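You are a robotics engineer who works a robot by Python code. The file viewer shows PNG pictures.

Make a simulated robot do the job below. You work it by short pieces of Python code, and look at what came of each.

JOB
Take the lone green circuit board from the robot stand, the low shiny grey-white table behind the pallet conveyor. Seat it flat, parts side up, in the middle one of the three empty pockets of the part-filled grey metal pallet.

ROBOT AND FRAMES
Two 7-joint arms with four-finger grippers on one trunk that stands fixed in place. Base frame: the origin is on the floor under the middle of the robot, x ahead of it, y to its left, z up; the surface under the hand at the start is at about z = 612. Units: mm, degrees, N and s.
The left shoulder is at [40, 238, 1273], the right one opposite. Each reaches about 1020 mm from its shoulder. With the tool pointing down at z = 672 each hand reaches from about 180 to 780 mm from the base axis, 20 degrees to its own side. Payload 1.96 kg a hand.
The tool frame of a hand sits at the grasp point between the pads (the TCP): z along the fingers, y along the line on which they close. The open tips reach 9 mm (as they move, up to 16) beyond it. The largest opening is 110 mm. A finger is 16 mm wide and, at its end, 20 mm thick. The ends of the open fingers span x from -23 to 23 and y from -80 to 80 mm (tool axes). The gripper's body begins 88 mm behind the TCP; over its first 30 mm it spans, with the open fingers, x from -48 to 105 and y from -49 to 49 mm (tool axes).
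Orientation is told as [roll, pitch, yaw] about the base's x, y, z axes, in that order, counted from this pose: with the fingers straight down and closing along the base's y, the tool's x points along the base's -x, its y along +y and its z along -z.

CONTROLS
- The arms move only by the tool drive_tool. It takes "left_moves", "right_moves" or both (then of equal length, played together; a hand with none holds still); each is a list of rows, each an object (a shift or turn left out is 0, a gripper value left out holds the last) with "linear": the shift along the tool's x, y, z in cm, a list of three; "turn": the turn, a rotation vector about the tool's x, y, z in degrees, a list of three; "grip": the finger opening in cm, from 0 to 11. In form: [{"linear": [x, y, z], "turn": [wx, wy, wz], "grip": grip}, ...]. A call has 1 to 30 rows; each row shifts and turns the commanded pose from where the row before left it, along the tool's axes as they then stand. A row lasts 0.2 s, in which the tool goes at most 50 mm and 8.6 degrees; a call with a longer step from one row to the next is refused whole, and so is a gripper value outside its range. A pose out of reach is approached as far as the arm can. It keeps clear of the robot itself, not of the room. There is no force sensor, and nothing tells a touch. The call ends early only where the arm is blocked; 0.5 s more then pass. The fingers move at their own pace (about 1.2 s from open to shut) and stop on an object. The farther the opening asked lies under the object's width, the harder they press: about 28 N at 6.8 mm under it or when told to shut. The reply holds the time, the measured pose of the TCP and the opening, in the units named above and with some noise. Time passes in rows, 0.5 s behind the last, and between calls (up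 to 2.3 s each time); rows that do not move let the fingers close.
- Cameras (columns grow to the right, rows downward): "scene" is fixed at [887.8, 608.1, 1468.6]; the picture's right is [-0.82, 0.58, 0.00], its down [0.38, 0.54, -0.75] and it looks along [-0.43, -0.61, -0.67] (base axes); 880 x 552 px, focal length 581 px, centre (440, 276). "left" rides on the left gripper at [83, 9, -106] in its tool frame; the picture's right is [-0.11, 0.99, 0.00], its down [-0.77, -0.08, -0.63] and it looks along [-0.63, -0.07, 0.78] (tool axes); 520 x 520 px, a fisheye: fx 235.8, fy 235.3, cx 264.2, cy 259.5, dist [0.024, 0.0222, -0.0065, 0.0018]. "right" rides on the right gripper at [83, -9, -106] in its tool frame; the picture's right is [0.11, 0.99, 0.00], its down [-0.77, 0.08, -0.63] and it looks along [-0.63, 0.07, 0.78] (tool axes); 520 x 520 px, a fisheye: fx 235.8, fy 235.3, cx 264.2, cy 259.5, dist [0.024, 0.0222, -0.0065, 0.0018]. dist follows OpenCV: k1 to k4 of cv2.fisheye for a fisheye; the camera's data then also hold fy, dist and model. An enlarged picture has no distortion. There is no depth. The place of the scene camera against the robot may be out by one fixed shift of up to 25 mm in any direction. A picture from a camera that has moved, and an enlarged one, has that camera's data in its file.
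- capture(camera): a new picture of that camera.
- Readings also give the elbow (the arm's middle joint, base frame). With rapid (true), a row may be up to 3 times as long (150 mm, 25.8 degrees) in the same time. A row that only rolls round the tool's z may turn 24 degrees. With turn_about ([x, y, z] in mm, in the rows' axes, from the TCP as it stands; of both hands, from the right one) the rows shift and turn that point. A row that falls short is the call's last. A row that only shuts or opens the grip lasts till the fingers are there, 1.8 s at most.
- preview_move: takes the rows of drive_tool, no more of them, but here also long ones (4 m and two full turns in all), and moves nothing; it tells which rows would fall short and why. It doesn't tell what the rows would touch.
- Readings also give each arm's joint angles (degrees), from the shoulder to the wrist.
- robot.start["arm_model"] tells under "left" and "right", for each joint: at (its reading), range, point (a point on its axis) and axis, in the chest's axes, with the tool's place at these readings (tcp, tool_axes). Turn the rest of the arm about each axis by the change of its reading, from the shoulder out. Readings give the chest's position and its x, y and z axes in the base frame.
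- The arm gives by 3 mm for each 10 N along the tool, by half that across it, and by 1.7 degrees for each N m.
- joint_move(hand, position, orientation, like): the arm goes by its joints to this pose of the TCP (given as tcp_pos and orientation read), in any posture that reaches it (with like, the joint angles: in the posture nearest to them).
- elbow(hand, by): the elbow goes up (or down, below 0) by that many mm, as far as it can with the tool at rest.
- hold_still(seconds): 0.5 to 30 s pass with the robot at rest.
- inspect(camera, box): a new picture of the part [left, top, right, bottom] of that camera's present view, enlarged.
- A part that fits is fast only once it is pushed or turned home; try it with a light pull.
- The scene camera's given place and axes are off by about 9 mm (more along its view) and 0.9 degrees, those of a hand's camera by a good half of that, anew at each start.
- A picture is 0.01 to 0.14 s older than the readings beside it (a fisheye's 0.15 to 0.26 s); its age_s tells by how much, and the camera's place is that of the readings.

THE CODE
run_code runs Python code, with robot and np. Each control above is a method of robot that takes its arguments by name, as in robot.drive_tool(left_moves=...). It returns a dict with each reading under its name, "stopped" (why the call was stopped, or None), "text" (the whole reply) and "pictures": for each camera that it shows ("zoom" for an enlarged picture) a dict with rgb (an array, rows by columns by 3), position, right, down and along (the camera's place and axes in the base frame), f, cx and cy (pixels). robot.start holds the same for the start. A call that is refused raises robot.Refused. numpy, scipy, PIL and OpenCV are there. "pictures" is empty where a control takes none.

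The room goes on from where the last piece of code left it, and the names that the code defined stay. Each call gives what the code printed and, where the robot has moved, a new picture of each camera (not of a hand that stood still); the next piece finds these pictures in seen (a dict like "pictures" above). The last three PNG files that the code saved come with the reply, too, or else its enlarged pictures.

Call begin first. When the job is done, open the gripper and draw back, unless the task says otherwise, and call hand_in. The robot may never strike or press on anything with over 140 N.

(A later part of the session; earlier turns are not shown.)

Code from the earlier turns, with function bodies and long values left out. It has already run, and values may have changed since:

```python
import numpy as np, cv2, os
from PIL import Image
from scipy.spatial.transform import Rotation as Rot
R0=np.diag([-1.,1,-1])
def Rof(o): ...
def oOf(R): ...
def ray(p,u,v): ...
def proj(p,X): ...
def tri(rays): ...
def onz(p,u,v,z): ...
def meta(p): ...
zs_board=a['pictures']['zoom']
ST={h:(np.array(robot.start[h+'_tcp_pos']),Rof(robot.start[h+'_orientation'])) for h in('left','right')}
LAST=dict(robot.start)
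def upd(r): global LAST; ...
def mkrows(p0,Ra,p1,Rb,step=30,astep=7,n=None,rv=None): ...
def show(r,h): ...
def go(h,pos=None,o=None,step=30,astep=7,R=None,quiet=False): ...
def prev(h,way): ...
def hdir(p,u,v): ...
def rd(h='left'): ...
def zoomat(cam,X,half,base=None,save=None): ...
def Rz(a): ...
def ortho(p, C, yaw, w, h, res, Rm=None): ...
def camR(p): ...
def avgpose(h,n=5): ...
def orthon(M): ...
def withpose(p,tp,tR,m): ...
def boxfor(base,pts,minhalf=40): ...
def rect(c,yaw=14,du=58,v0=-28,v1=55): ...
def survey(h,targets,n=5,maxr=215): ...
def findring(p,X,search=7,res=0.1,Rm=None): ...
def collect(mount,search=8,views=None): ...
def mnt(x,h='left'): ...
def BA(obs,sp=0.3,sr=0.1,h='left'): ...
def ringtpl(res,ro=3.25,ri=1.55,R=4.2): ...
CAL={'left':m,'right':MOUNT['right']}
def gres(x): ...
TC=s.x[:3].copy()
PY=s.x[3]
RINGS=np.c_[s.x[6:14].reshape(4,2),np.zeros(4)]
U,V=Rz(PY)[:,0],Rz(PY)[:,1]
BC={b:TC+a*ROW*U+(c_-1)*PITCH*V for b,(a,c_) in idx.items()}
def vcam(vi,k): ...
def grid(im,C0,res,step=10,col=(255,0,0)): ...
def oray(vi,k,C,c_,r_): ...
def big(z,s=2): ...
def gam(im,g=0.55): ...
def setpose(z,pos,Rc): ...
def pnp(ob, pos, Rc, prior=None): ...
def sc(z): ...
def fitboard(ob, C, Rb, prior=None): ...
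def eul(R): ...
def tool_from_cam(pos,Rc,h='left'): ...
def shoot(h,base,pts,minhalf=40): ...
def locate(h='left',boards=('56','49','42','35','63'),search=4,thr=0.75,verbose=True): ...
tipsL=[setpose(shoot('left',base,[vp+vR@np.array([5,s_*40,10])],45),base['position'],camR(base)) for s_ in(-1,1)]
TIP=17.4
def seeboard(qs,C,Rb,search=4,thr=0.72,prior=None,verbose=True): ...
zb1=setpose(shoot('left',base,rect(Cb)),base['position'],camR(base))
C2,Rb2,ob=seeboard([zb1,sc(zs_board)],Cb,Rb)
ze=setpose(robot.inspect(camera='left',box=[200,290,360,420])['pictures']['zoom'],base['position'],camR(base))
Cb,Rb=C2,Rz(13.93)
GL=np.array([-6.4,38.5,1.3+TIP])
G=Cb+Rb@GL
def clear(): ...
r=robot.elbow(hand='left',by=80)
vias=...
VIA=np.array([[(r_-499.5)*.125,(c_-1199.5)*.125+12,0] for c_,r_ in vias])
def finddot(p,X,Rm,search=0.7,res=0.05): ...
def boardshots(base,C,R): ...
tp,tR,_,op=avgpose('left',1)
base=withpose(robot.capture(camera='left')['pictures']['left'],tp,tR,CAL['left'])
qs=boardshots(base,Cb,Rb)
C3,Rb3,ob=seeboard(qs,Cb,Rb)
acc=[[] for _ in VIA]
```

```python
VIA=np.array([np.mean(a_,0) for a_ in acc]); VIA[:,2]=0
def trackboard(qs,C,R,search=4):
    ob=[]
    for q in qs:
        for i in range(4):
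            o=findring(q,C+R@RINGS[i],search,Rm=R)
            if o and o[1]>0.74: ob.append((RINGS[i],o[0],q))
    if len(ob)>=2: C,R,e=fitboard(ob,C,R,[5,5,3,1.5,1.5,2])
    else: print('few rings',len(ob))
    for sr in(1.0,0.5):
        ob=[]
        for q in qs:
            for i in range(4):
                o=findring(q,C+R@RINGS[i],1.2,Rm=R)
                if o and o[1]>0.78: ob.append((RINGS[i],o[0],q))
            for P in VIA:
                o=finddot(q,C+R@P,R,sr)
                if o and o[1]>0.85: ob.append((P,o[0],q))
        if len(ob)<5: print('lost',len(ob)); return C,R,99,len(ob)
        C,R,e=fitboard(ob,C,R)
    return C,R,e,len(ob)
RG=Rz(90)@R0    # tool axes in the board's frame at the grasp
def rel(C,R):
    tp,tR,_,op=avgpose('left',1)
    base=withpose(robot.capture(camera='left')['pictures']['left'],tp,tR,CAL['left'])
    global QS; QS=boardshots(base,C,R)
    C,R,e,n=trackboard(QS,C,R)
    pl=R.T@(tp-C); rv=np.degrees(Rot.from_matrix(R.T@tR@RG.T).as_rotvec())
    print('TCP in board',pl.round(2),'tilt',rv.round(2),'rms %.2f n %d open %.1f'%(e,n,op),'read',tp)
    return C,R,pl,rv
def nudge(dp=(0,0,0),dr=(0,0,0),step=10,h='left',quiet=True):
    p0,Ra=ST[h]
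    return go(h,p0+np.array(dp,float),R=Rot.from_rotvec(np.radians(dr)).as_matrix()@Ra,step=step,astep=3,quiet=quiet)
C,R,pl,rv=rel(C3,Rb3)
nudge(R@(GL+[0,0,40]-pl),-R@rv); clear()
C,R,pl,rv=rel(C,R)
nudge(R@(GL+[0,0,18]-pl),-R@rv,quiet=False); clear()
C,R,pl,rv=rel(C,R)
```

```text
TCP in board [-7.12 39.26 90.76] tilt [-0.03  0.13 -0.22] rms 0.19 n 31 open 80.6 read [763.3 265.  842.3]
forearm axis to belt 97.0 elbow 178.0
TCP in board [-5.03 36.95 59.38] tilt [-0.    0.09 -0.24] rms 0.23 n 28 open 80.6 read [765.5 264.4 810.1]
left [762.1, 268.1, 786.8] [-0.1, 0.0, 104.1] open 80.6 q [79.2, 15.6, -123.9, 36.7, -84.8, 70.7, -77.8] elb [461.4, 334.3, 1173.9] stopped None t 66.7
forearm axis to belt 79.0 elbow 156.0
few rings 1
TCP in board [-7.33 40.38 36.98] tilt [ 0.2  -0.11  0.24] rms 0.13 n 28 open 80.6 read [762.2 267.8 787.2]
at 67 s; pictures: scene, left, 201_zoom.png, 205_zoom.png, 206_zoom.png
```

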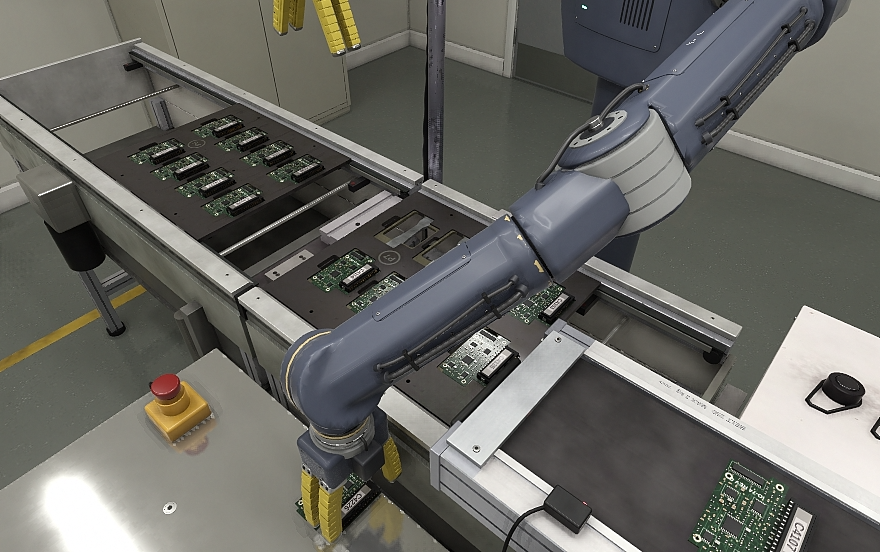

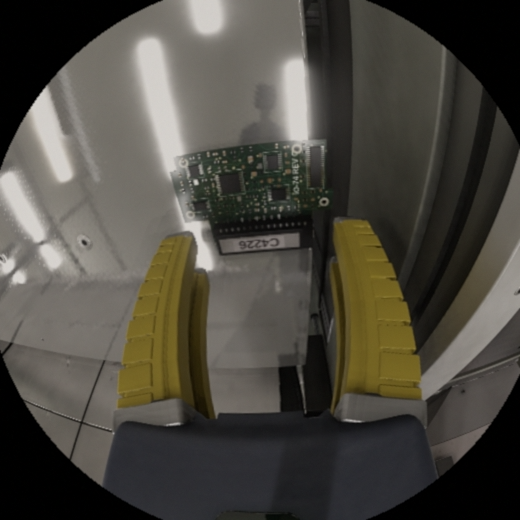

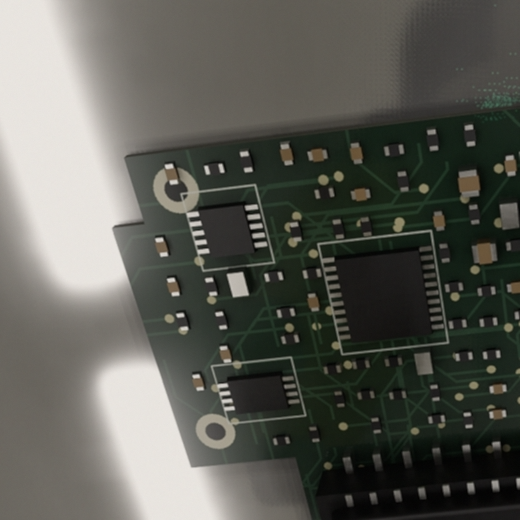

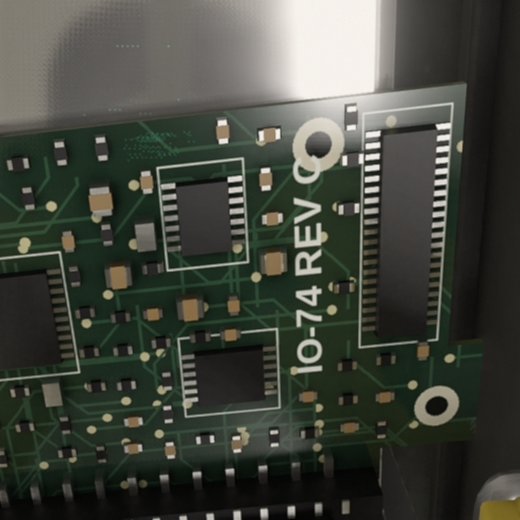

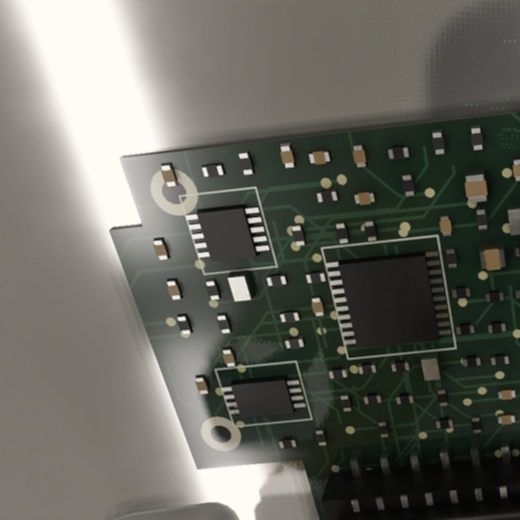

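```python
r=robot.elbow(hand='left',by=25); upd(r); show(r,'left'); clear()
C,R,pl,rv=rel(C,R)
e=GL+[0,0,9]-pl; e[:2]*=0.5
nudge(R@e,-0.5*R@rv,step=4); clear()
C,R,pl,rv=rel(C,R)
e=GL+[0,0,4]-pl; e[:2]*=0.5
nudge(R@e,-0.5*R@rv,step=2); clear()
C,R,pl,rv=rel(C,R)
zg=robot.inspect(camera='scene',box=[280,440,420,552])
zg=robot.inspect(camera='left',box=[160,140,380,330])
```

```text
left [763.1, 266.5, 786.1] [-0.2, 0.0, 104.1] open 80.6 q [82.9, 12.4, -141.4, 36.9, -64.5, 64.4, -79.7] elb [470.5, 310.5, 1192.5] stopped None t 68.1
forearm axis to belt 90.0 elbow 174.0
TCP in board [-7.1  40.66 37.05] tilt [-0.14 -0.09  0.19] rms 0.20 n 29 open 80.6 read [762.9 266.4 786. ]
forearm axis to belt 84.0 elbow 159.0
TCP in board [-6.27 38.33 26.78] tilt [ 0.07 -0.24  0.2 ] rms 0.16 n 30 open 80.6 read [763.7 266.6 778.1]
forearm axis to belt 81.0 elbow 149.0
TCP in board [-7.21 37.52 22.44] tilt [ 0.07 -0.13  0.2 ] rms 0.10 n 29 open 80.6 read [764.2 263.6 773.6]
at 72 s; pictures: scene, left, 222_zoom.png, 223_zoom.png, 224_zoom.png
```

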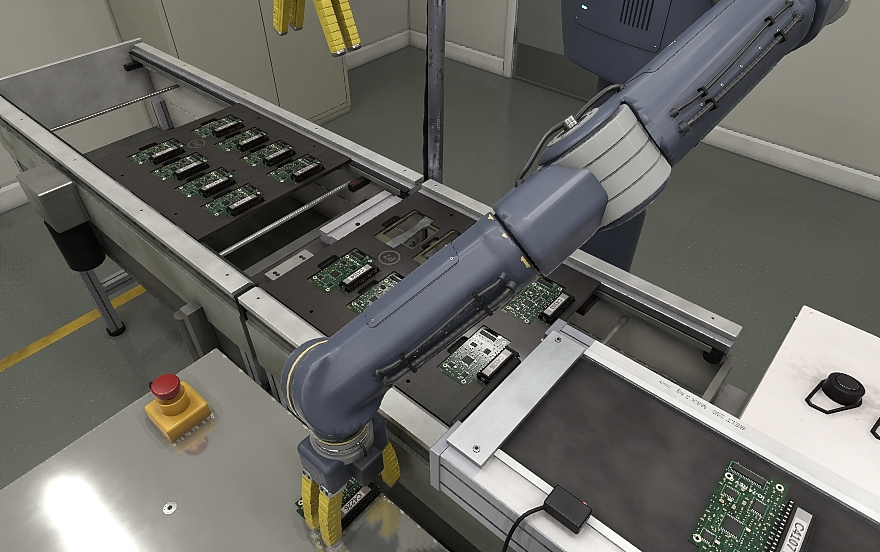

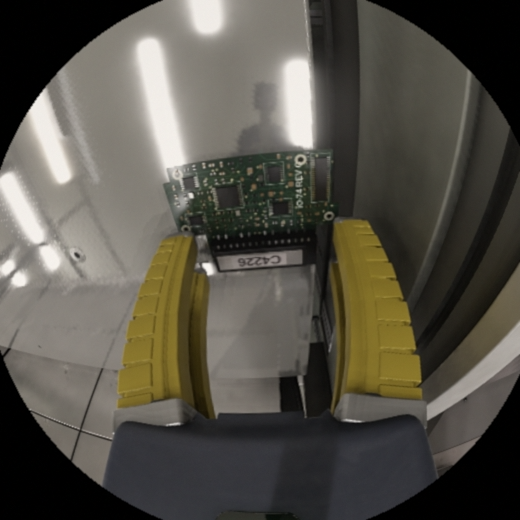

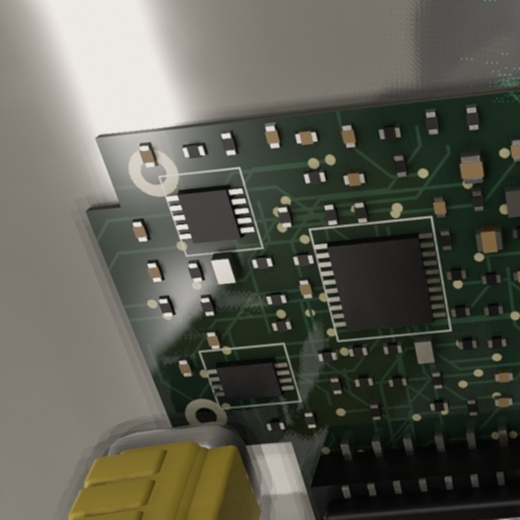

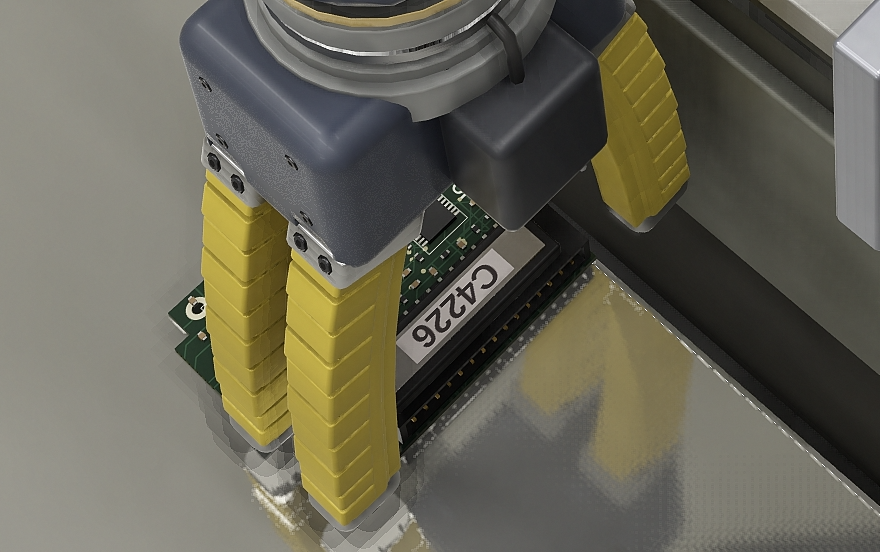

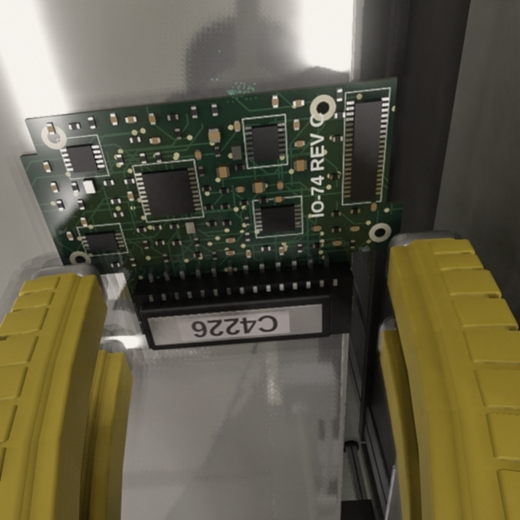

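```python
r=robot.drive_tool(left_moves=[{'grip':7.4}]);upd(r)
C,R,pl,rv=rel(C,R)
for it in range(6):
    e=GL+[0,0,0.2]-pl
    if abs(e[2])<0.45 and abs(e[1])<0.8 and abs(e[0])<1.2: break
    e[:2]*=0.6; e[2]=np.clip(e[2]*0.8,-1.8,1.5)
    print('cmd',e); nudge(R@e,step=1.0)
    C,R,pl,rv=rel(C,R)
clear()
zg=robot.inspect(camera='scene',box=[290,460,400,552])
zg=robot.inspect(camera='left',box=[170,150,370,330])
```

```text
TCP in board [-7.18 37.61 22.5 ] tilt [ 0.07 -0.19  0.2 ] rms 0.10 n 28 open 75.1 read [764.3 263.7 773.7]
cmd [ 0.47   0.535 -1.8  ]
few rings 1
TCP in board [-5.85 37.77 21.21] tilt [ 0.02 -0.08  0.2 ] rms 0.15 n 28 open 75.1 read [765.4 265.  772.2]
cmd [-0.329  0.439 -1.8  ]
TCP in board [-6.35 39.77 19.47] tilt [ 0.09 -0.23  0.21] rms 0.17 n 28 open 75.1 read [764.2 266.9 770.2]
cmd [-0.032 -0.761 -0.457]
few rings 1
TCP in board [-6.35 38.34 19.64] tilt [-0.03 -0.12  0.22] rms 0.10 n 28 open 75.1 read [764.1 266.  770.8]
cmd [-0.032  0.095 -0.595]
few rings 1
TCP in board [-6.38 38.51 18.57] tilt [-0.08 -0.12  0.17] rms 0.13 n 28 open 75.1 read [763.9 266.6 770.2]
forearm axis to belt 76.0 elbow 141.0
at 78 s; pictures: scene, left, 250_zoom.png, 251_zoom.png, 252_zoom.png
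```

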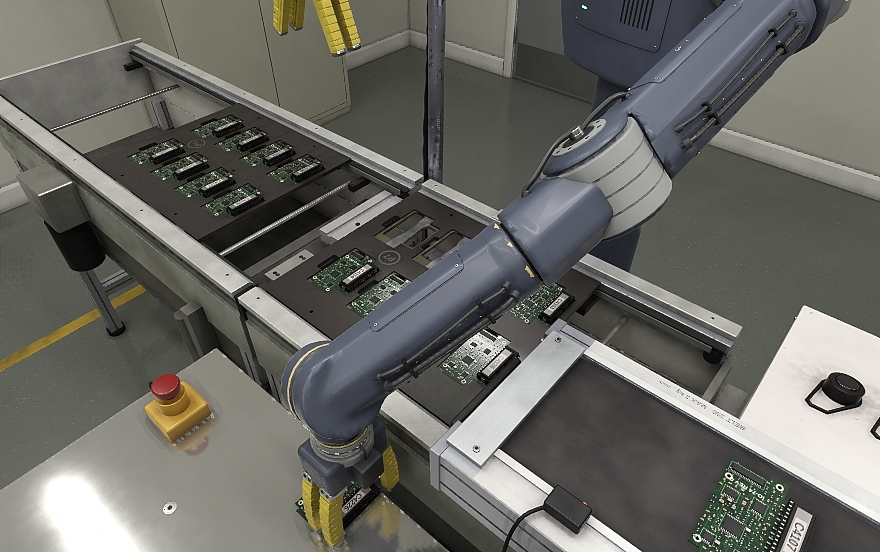

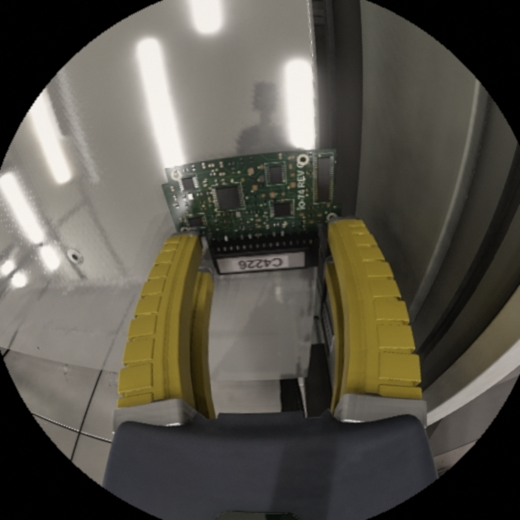

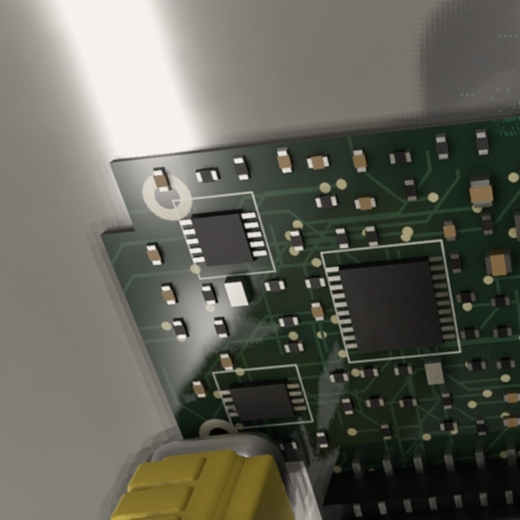

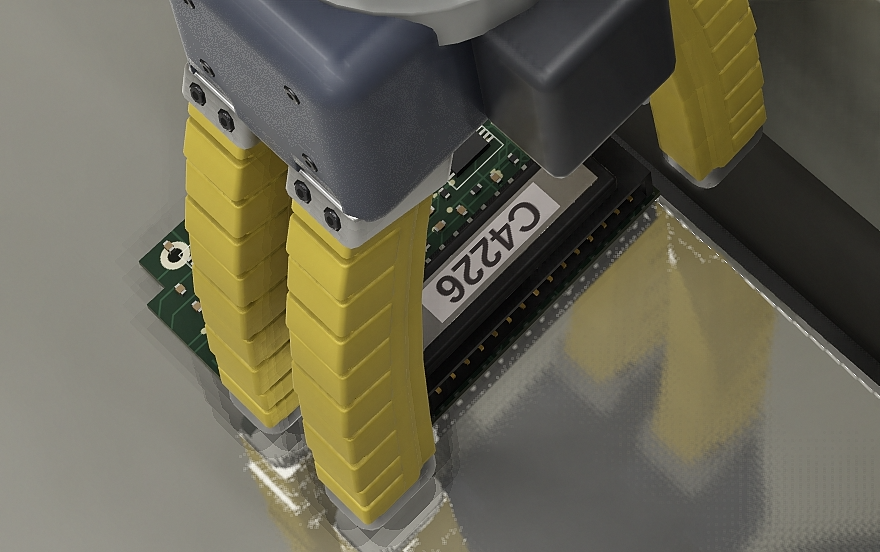

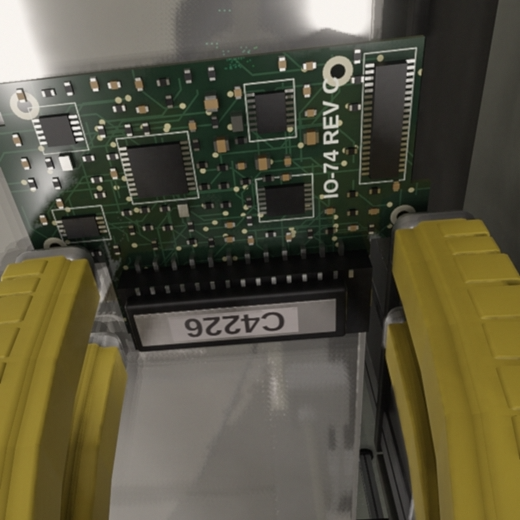

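```python
r=robot.drive_tool(left_moves=[{'grip':5.9},{},{},{}]);upd(r);show(r,'left')
C,R,pl,rv=rel(C,R); print(C,eul(R))
zg=robot.inspect(camera='scene',box=[290,460,400,552])
zg=robot.inspect(camera='left',box=[170,150,370,330])
```

```text
left [766.4, 266.4, 769.2] [-0.1, 0.0, 104.1] open 60.7 q [77.1, 12.7, -126.7, 30.4, -79.9, 70.3, -81.5] elb [460.9, 311.1, 1156.7] stopped None t 79.3
few rings 1
lost 0
TCP in board [-4.   37.71 17.57] tilt [-0.08 -0.12  0.17] rms 99.00 n 0 open 60.7 read [766.4 266.4 769.2]
[779.347 230.785 751.576] [ 0.08   0.018 13.931]
at 80 s; pictures: scene, left, 258_zoom.png, 259_zoom.png, 260_zoom.png
```

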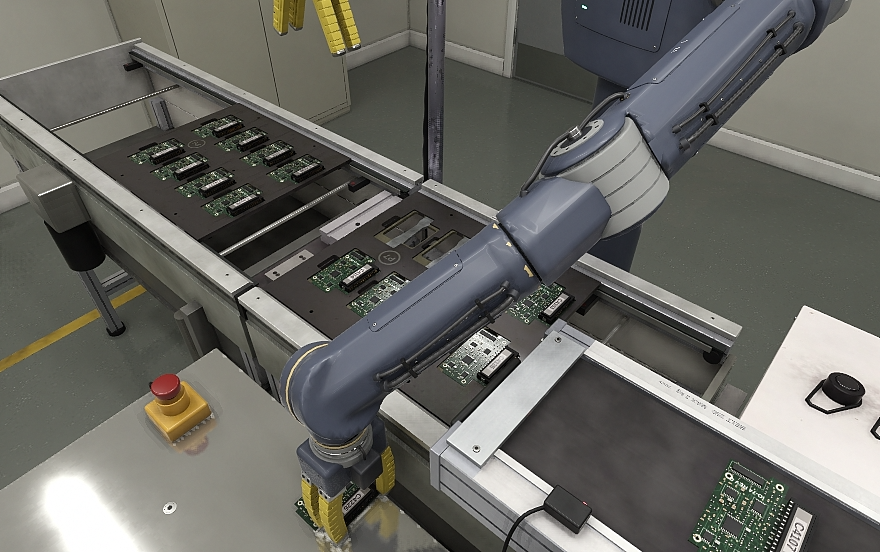

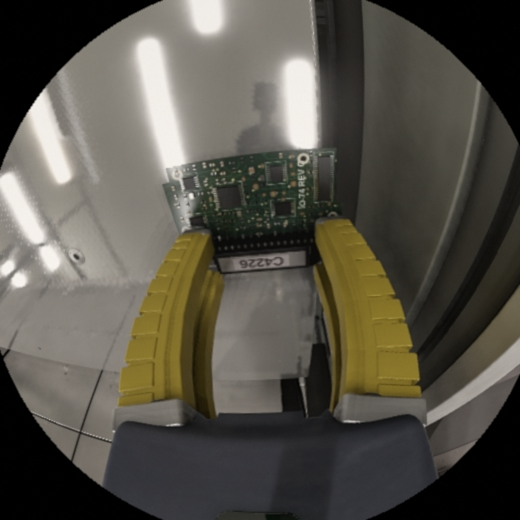

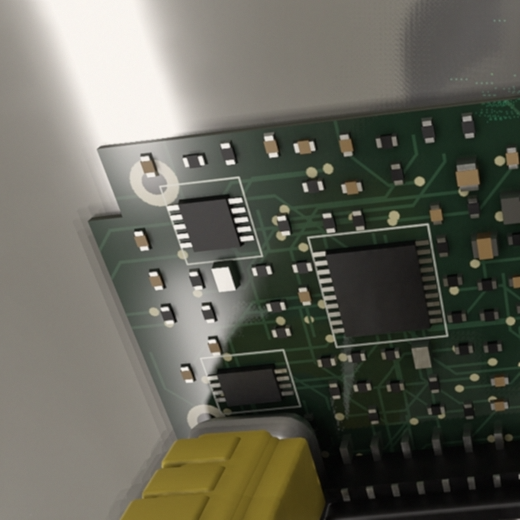

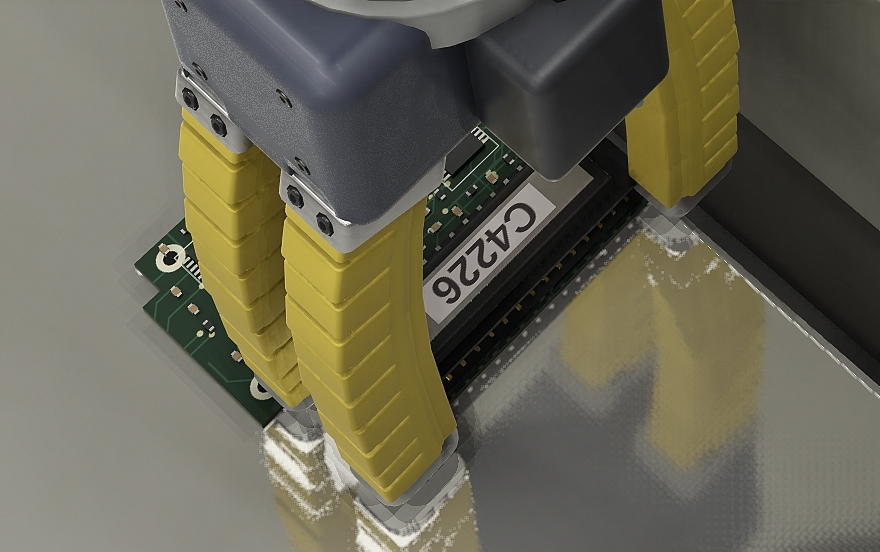

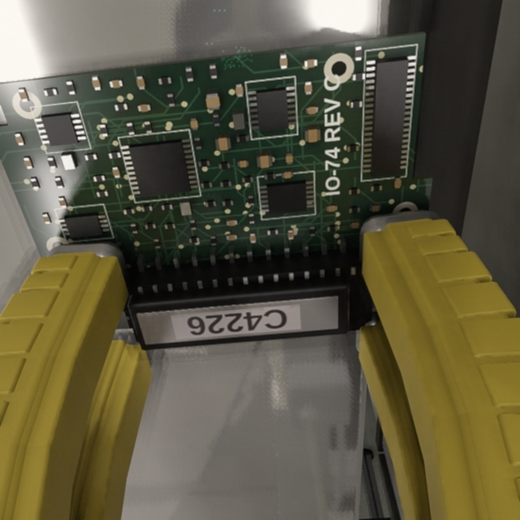

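```python
# board pose in the tool frame
BT=(RG.T@(-np.array([-6.4,38.5,18.6])),RG.T)
def held(search=4,verbose=True):
    global BT,QS
    tp,tR,_,op=avgpose('left',1)
    base=withpose(robot.capture(camera='left')['pictures']['left'],tp,tR,CAL['left'])
    C,R=tp+tR@BT[0],tR@BT[1]
    QS=boardshots(base,C,R)
    best=None
    for d in [(0,0,0)]+[(a,b,0) for a in(-1.2,0,1.2) for b in(-1.2,0,1.2) if a or b]:
        o=trackboard(QS,C+R@np.array(d),R,search)
        if best is None or (o[2]<0.4 and o[3]>best[3]): best=o
        if best[2]<0.3 and best[3]>=20: break
    C,R,e,n=best
    if e<1: BT=(tR.T@(C-tp),tR.T@R)
    pl=R.T@(tp-C); rv=np.degrees(Rot.from_matrix(R.T@tR@RG.T).as_rotvec())
    if verbose: print('TCP in board',pl.round(2),'tilt',rv.round(2),'rms %.2f n %d open %.1f'%(e,n,op),'read',tp)
    return C,R,pl,rv
C,R,pl,rv=held()
za_=robot.inspect(camera='left',box=[180,215,260,295])['pictures']['zoom']
zb_=robot.inspect(camera='left',box=[275,205,355,285])['pictures']['zoom']
zc_=robot.inspect(camera='scene',box=[310,470,400,552])['pictures']['zoom']
Image.fromarray(gam(np.hstack([za_['rgb'],zb_['rgb']]),0.5)).resize((1560,780),Image.LANCZOS).save('t.png')
Image.fromarray(gam(zc_['rgb'],0.5)).save('t2.png')
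```

```text
few rings 1
TCP in board [-5.71 38.71 19.28] tilt [ 0.08 -0.19 -0.21] rms 0.12 n 28 open 60.7 read [766.4 266.4 769.2]
at 80 s; pictures: scene, t.png, t2.png
```

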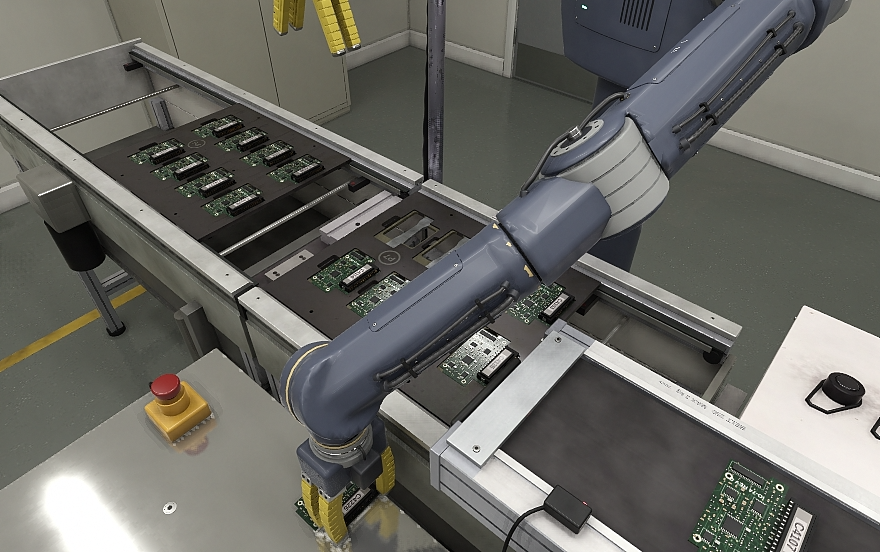

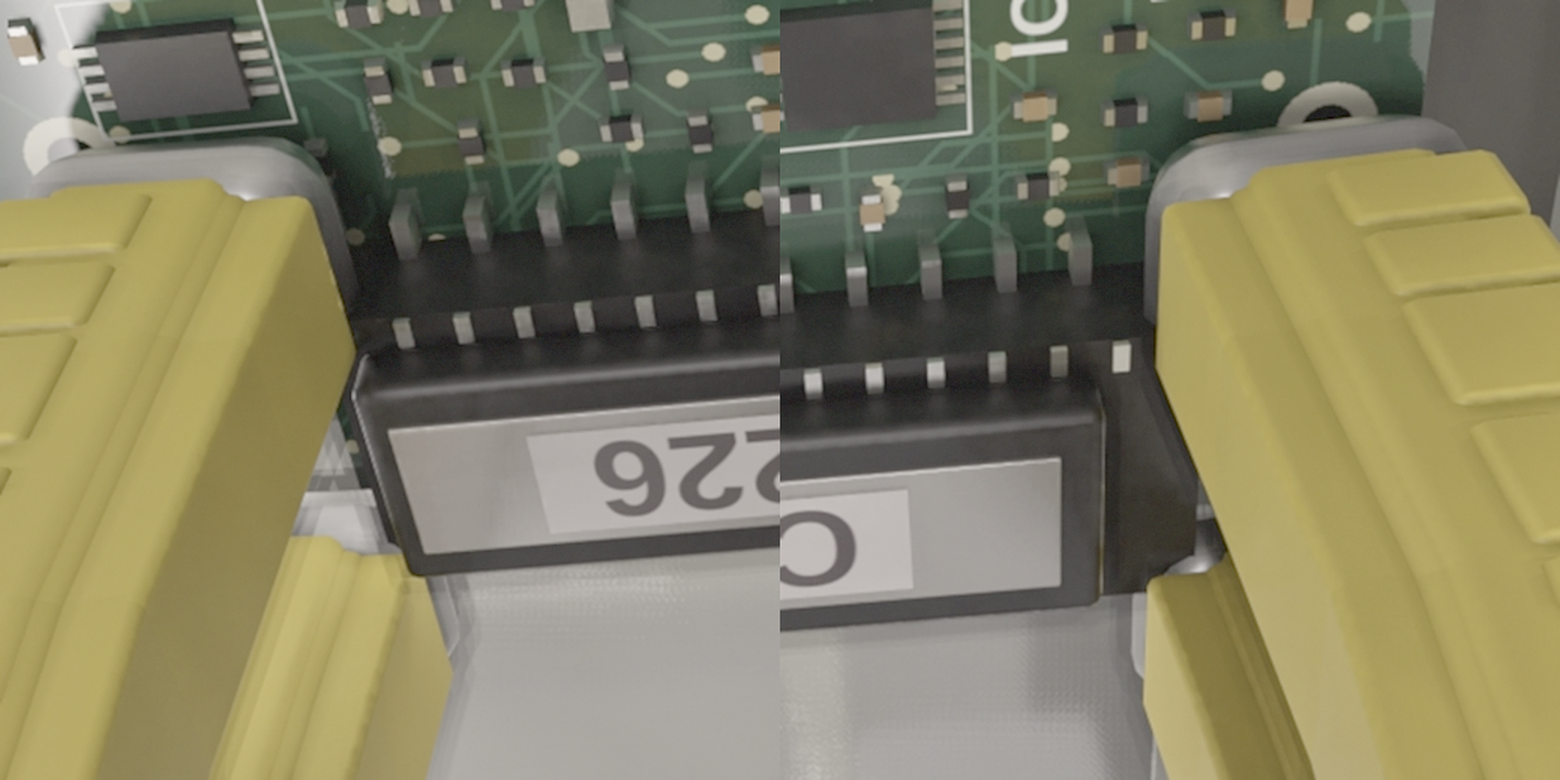

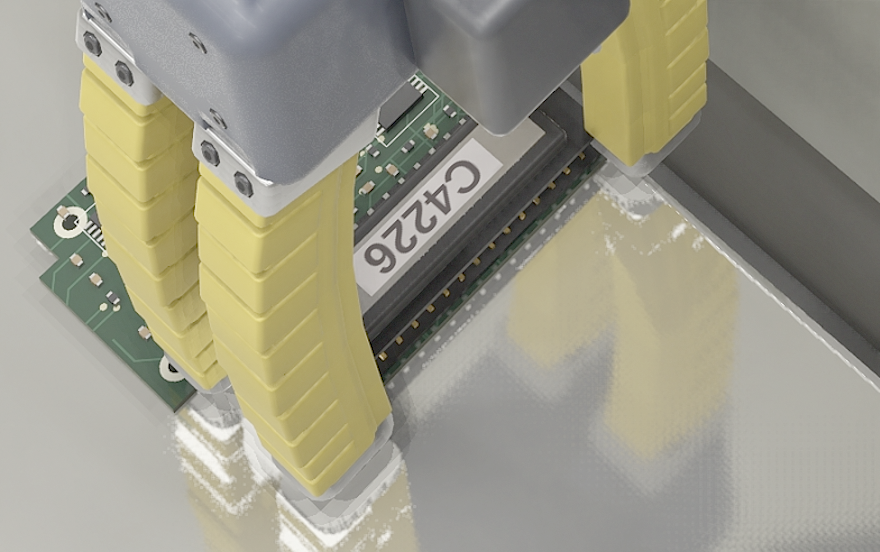

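```python
def toolcam(z): return withpose(z,np.zeros(3),np.eye(3),CAL['left'])
for nm,z,(u,v) in(('front far, x+',za_,(308,200)),('front far, x-',za_,(357,345)),('back far x+',za_,(398,555)),('back far x-',za_,(452,668)),('front near x+',zb_,(1165-780,207)),('front near x-',zb_,(1157-780,350)),('back near x+',zb_,(1150-780,580)),('back near x-',zb_,(1143-780,700))):
    X=onz(toolcam(z),u/1.5,v/1.5,9.7); print(nm,X,'board',BT[1].T@(X-BT[0]))
for nm,z,(u,v) in(('free67 L x+',tipsL[0],(297,143)),('x-',tipsL[0],(327,228)),('back x+',tipsL[0],(363,345)),('back x-',tipsL[0],(385,412)),('R x+',tipsL[1],(721-520,153)),('x-',tipsL[1],(716-520,232)),('back x+',tipsL[1],(708-520,368))):
    print(nm,onz(toolcam(z),u,v,9.7))
```

```text
front far, x+ [ 21.042 -30.582   9.7  ] board [24.824 17.571  9.651]
front far, x- [  9.728 -30.24    9.7  ] board [24.522 28.886  9.666]
back far x+ [ -8.692 -31.779   9.7  ] board [26.128 47.3    9.696]
back far x- [-20.166 -30.371   9.7  ] board [24.761 58.779  9.708]
front near x+ [21.21  31.102  9.7  ] board [-36.86   17.625   9.451]
front near x- [10.618 30.957  9.7  ] board [-36.677  28.216   9.466]
back near x+ [-8.913 31.1    9.7  ] board [-36.75   47.747   9.493]
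back near x- [-20.518  30.94    9.7  ] board [-36.548  59.352   9.51 ]
free67 L x+ [ 21.095 -33.68    9.7  ]
x- [  9.394 -33.347   9.7  ]
back x+ [ -8.871 -33.48    9.7  ]
back x- [-20.733 -33.387   9.7  ]
R x+ [21.507 34.054  9.7  ]
x- [11.332 33.994  9.7  ]
back x+ [-8.729 33.95   9.7  ]
at 80 s; pictures: none, as the robot has not moved
```

```python
nudge([-0.5,0,6],step=1.5,quiet=False)
C,R,pl,rv=held(); print(C,eul(R))
robot.hold_still(seconds=3)
C,R,pl,rv=held(); print(C,eul(R))
zc_=robot.inspect(camera='scene',box=[290,460,400,552])
```

```text
left [763.9, 267.5, 774.7] [-0.1, 0.0, 104.1] open 60.7 q [78.1, 13.7, -126.9, 33.0, -80.3, 69.6, -79.9] elb [466.1, 317.2, 1166.5] stopped None t 81.6
few rings 1
TCP in board [-5.69 38.71 19.28] tilt [-0.01 -0.23 -0.2 ] rms 0.09 n 28 open 60.7 read [763.9 267.3 774.7]
[778.901 231.177 755.391] [ 0.013  0.235 14.302]
few rings 1
TCP in board [-5.68 38.7  19.3 ] tilt [-0.03 -0.22 -0.2 ] rms 0.08 n 28 open 60.7 read [763.9 267.3 774.6]
[778.892 231.188 755.266] [ 0.026  0.218 14.296]
at 86 s; pictures: scene, left, 278_zoom.png, 279_zoom.png, 280_zoom.png
```

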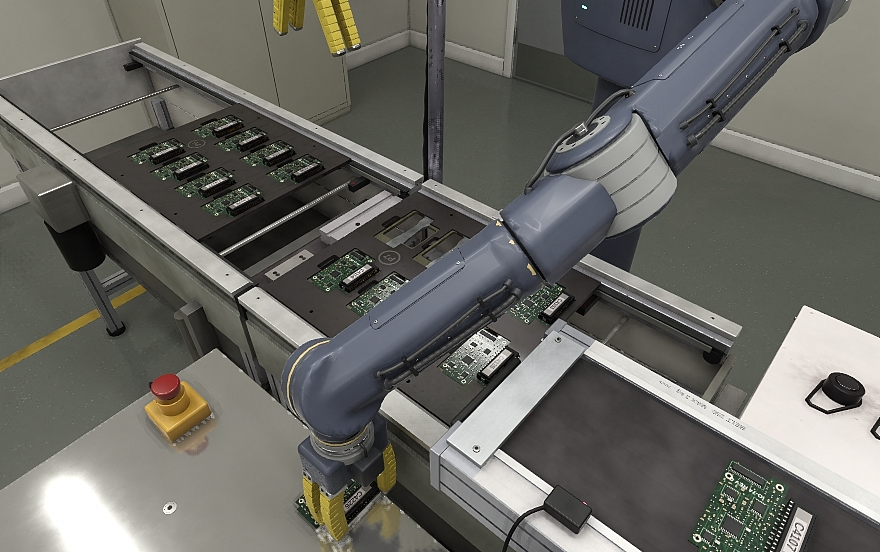

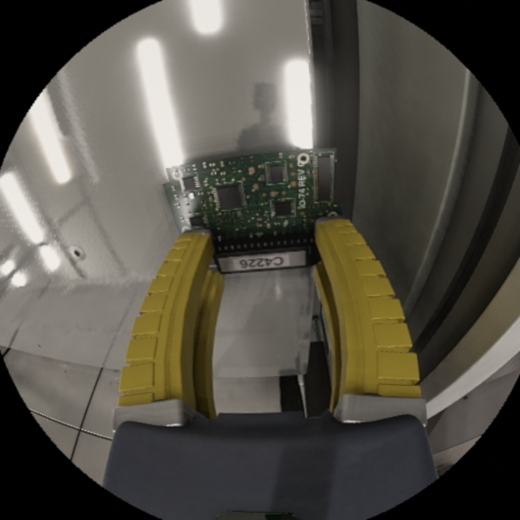

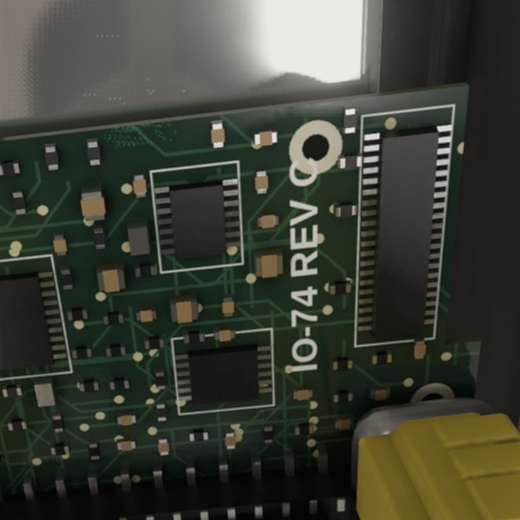

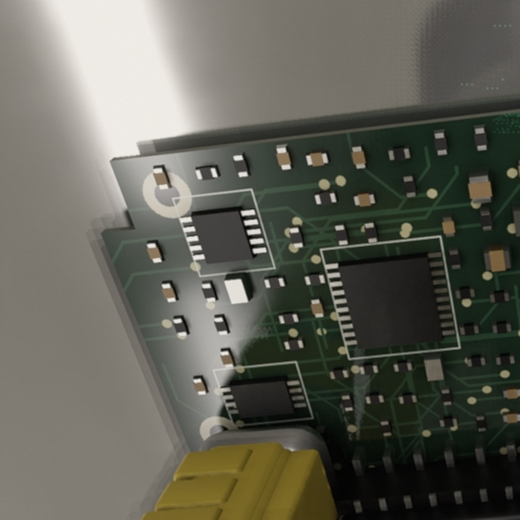

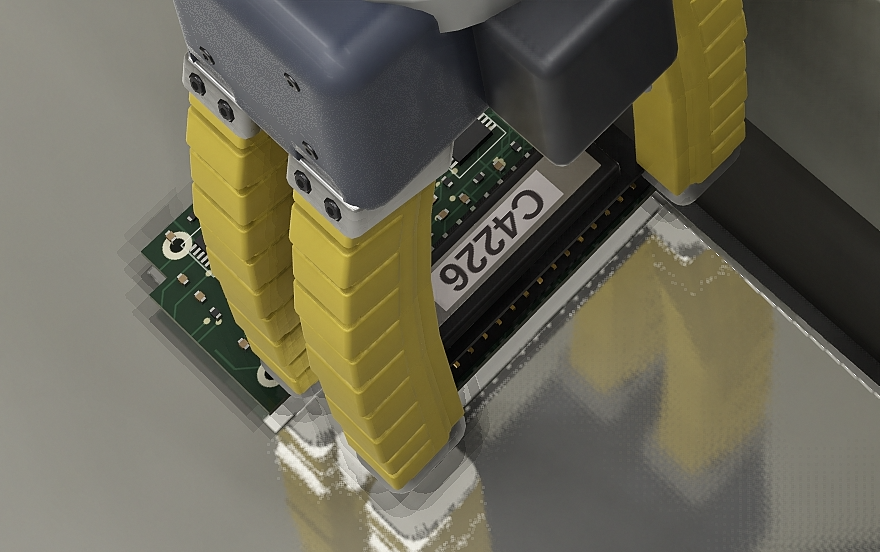

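```python
go('left',[764,265,850],[0,0,103.9],step=10); clear(); held()
go('left',[760,255,940],[0,0,103.9],step=15); clear(); C,R,pl,rv=held()
PT=TC+Rz(PY)@pl; print('place TCP',PT)
r=prev('left',[([620,130,940],[0,0,103.7]),([PT[0],PT[1],930],[0,0,103.7]),(PT,[0,0,103.7])])
go('left',[620,130,940],[0,0,103.7],step=15); clear(); held();
```

```text
left [765.7, 263.4, 850.3] [0.0, 0.0, 104.1] open 60.7 q [86.5, 18.2, -126.3, 45.6, -84.4, 72.6, -74.1] elb [466.0, 349.8, 1226.3] stopped None t 87.7
forearm axis to belt 121.0 elbow 207.0
few rings 1
TCP in board [-5.68 38.71 19.3 ] tilt [-0.04 -0.22 -0.19] rms 0.10 n 28 open 60.7 read [765.7 263.1 850.4]
left [758.4, 253.2, 941.2] [0.1, -0.1, 103.5] open 60.7 q [96.1, 21.3, -127.0, 56.4, -85.8, 77.0, -70.6] elb [464.6, 373.5, 1298.7] stopped None t 90.0
forearm axis to belt 192.0 elbow 279.0
few rings 0
TCP in board [-5.68 38.68 19.33] tilt [ 0.01 -0.2  -0.16] rms 0.06 n 27 open 60.7 read [758.3 253.  941.2]
place TCP [426.528  39.66  867.044]
every row is in reach
left [621.0, 131.4, 938.1] [0.0, -0.1, 103.5] open 60.7 q [102.1, 21.6, -127.0, 91.4, -96.4, 68.0, -32.5] elb [456.3, 376.3, 1343.3] stopped None t 93.5
forearm axis to belt 235.0 elbow 324.0
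TCP in board [-5.67 38.69 19.32] tilt [-0.02 -0.24 -0.17] rms 0.07 n 28 open 60.7 read [620.8 131.3 938.1]
at 94 s; pictures: scene, left, 291_zoom.png, 296_zoom.png, 297_zoom.png
```

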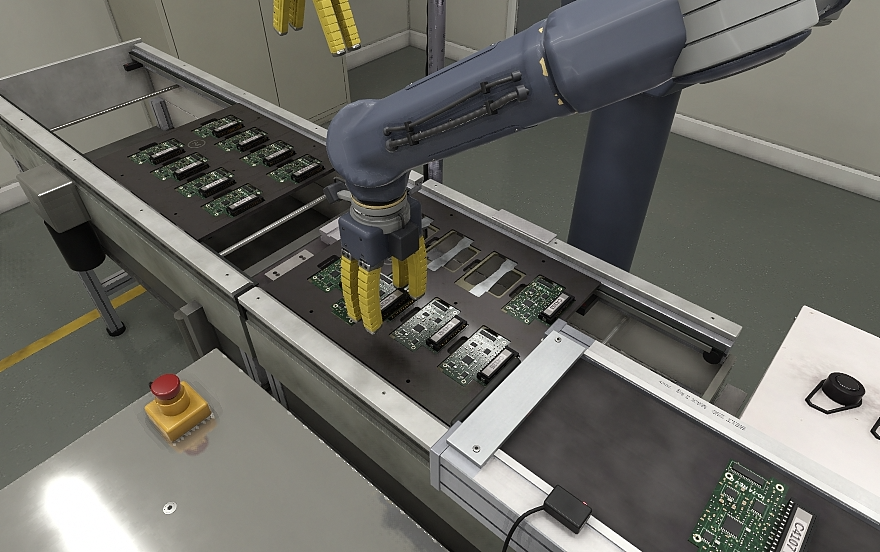

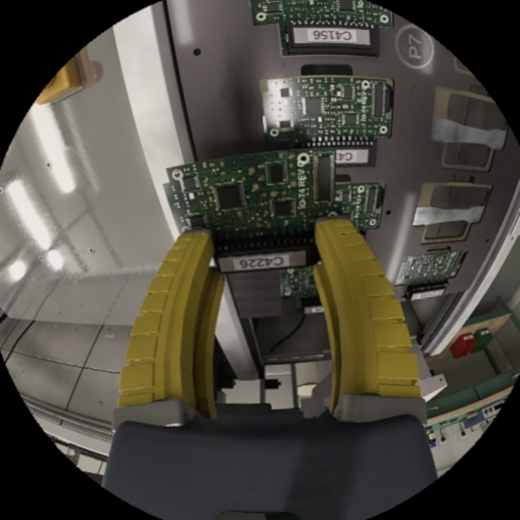

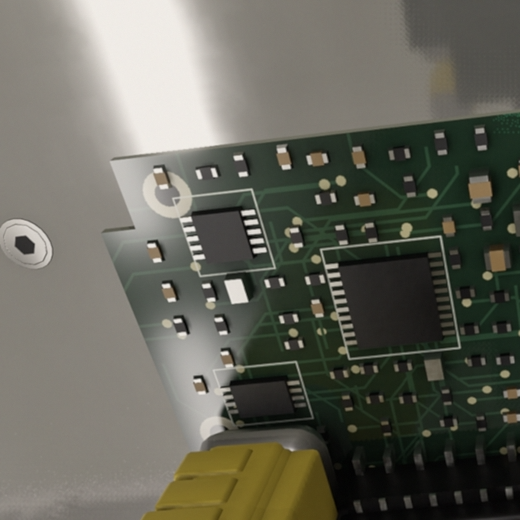

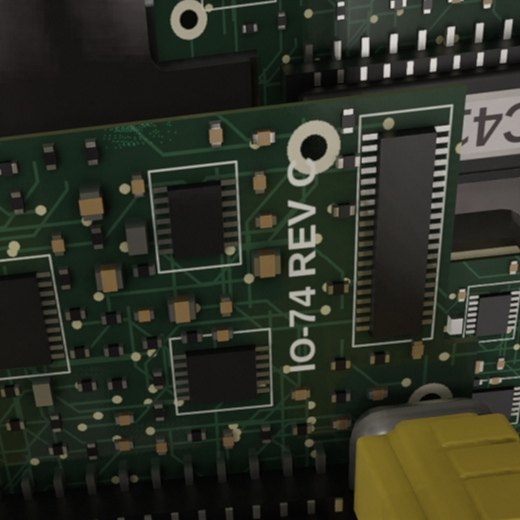

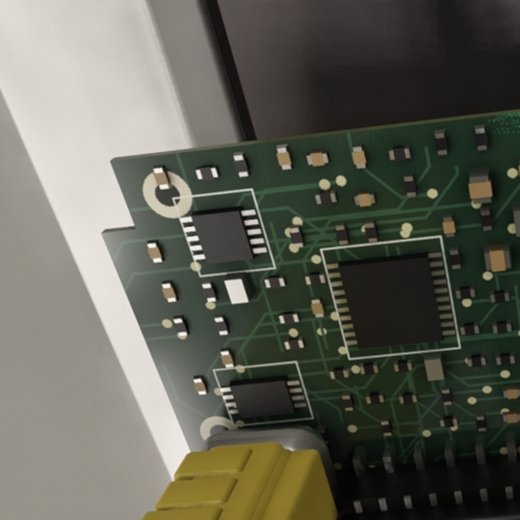

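```python
go('left',[PT[0],PT[1],930],[0,0,103.7],step=15); clear()
go('left',[PT[0],PT[1],893],[0,0,103.7],step=8); clear()
C,R,pl,rv=held()
vp,vR,base,zs=locate(boards=('56','49','42'))
Cw=vp+vR@BT[0]; Rw=vR@BT[1]; print('board in pocket frame',Rz(PY).T@(Cw-TC),eul(Rz(PY).T@Rw))
zs_=sc(robot.inspect(camera='scene',box=[390,200,510,300])['pictures']['zoom'])
Image.fromarray(np.hstack([z['rgb'] for z in zs])).save('t.png'); Image.fromarray(zs_['rgb']).save('t2.png')
```

```text
left [424.8, 36.5, 928.4] [-0.3, 0.0, 104.0] open 60.7 q [102.8, 14.1, -125.3, 121.9, -114.5, 66.1, 11.9] elb [467.0, 320.8, 1350.2] stopped None t 97.4
forearm axis to belt 274.0 elbow 331.0
left [428.1, 40.4, 891.0] [0.0, 0.0, 103.6] open 60.7 q [98.9, 13.4, -127.4, 119.5, -118.2, 64.8, 12.5] elb [472.4, 316.4, 1319.8] stopped None t 98.7
forearm axis to belt 245.0 elbow 301.0
TCP in board [-5.65 38.71 19.27] tilt [-0.01 -0.21 -0.17] rms 0.11 n 29 open 60.7 read [427.9  40.6 891.4]
rings 8 rms 0.07 seen-read [-0.426 -0.637  0.472] [ 0.167 -0.077  0.042]
board in pocket frame [ 0.941  0.059 24.869] [ 0.152  0.095 -0.124]
at 100 s; pictures: scene, left, t.png, t2.png
```

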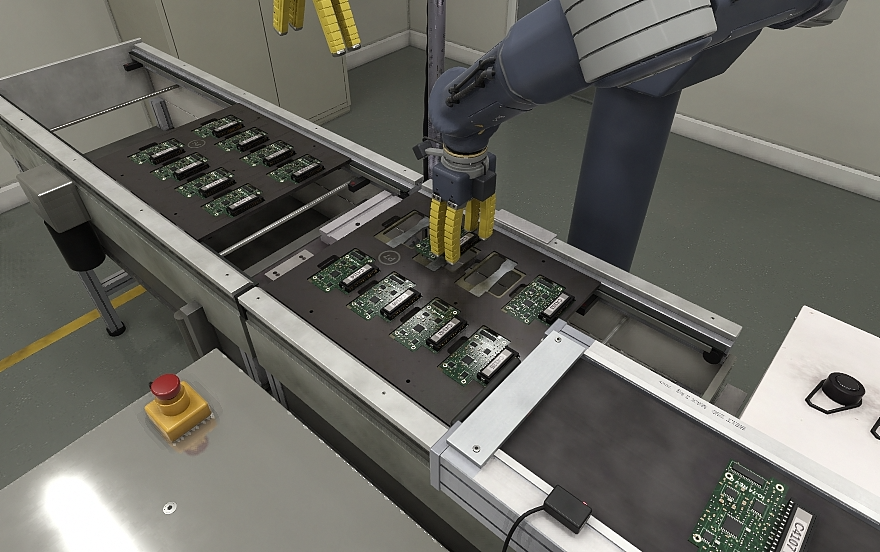

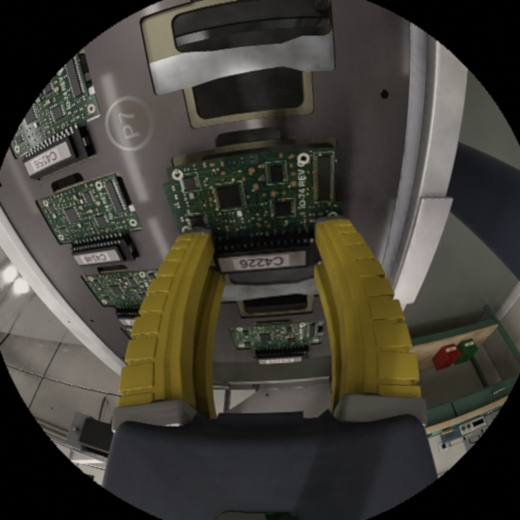

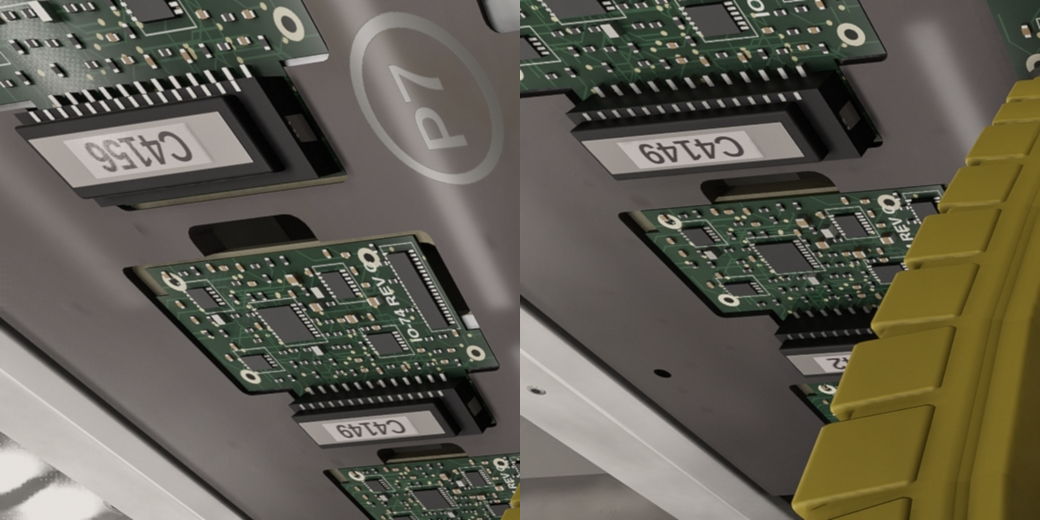

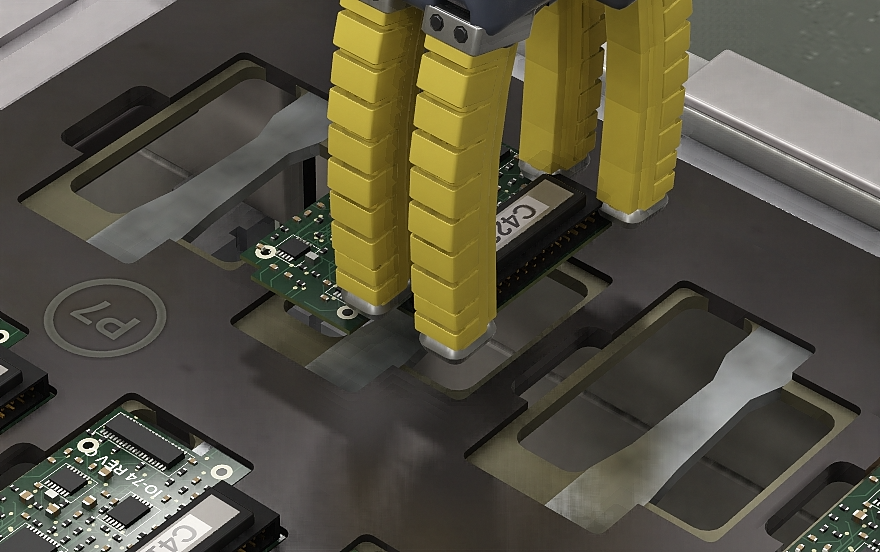

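```python
RP=Rz(PY)
OUT=np.array([[-50,-23.4],[43.8,-23.4],[43.8,-14.5],[48.9,-14.5],[48.9,24.5],[30.8,24.5],[30.8,50.2],[-41,50.2],[-41,24.5],[-55,24.5],[-55,9.4],[-50,9.4]])
def where(verbose=True):
    global ZS,BASE
    held(verbose=False)
    vp,vR,BASE,ZS=locate(boards=('49','42','63'),verbose=verbose)
    Cw=vp+vR@BT[0]; Rw=vR@BT[1]; d=RP.T@(Cw-TC); a=np.degrees(Rot.from_matrix(RP.T@Rw).as_rotvec())
    print('board in pocket',d.round(2),a.round(2),'| grip',(-BT[1].T@BT[0]).round(2),'read',ST['left'][0],'open',LAST['left_opening'])
    return d,a
d,a=where()
e=np.array([0,0,12])-d; e[:2]*=0.6; nudge(RP@e,-0.5*RP@a,step=3); d,a=where()
e=np.array([0,0,6.5])-d; e[:2]*=0.6; nudge(RP@e,-0.5*RP@a,step=1.5); d,a=where()
def rimview():
    z=setpose(robot.inspect(camera='left',box=[150,120,360,260])['pictures']['zoom'],BASE['position'],camR(BASE))
    zs_=sc(robot.inspect(camera='scene',box=[400,205,500,290])['pictures']['zoom'])
    ims=[]
    for q in(z,zs_):
        im,f=ortho(q,TC+12*V+[0,0,1.4],PY,100,125,0.125); im=grid(gam(im,0.7),(0,12),0.125)
        for uu,vv in((-56.5,None),(50.3,None),(-42.4,None),(32.2,None),(None,-25),(None,26),(None,51.8)):
            if uu is not None:
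                r_=int(round(uu/.125+499.5)); im[r_,::6]=(255,0,0)
            else:
                c_=int(round((vv-12)/.125+399.5)); im[::6,c_]=(255,0,0)
        ims.append(im)
    Image.fromarray(np.hstack(ims)).save('t.png'); Image.fromarray(gam(zs_['rgb'],0.7)).save('t2.png')
rimview()
```

```text
rings 12 rms 0.064 seen-read [-0.472 -0.662  0.541] [ 0.161 -0.084  0.046]
board in pocket [ 0.89  0.04 24.84] [ 0.12  0.08 -0.13] | grip [-5.65 38.7  19.29] read [428.   40.6 891.4] open 60.7
rings 12 rms 0.086 seen-read [ 0.431 -0.091  0.519] [ 0.155 -0.106  0.037]
board in pocket [ 1.51  0.47 12.23] [ 0.1   0.05 -0.15] | grip [-5.64 38.69 19.3 ] read [427.6  40.6 878.8] open 60.7
rings 12 rms 0.087 seen-read [1.268 0.005 0.621] [ 0.166 -0.107  0.038]
board in pocket [ 0.57 -0.12  6.72] [ 0.08  0.04 -0.15] | grip [-5.64 38.68 19.32] read [426.   39.7 873.2] open 60.7
at 105 s; pictures: scene, left, t.png, t2.png
```

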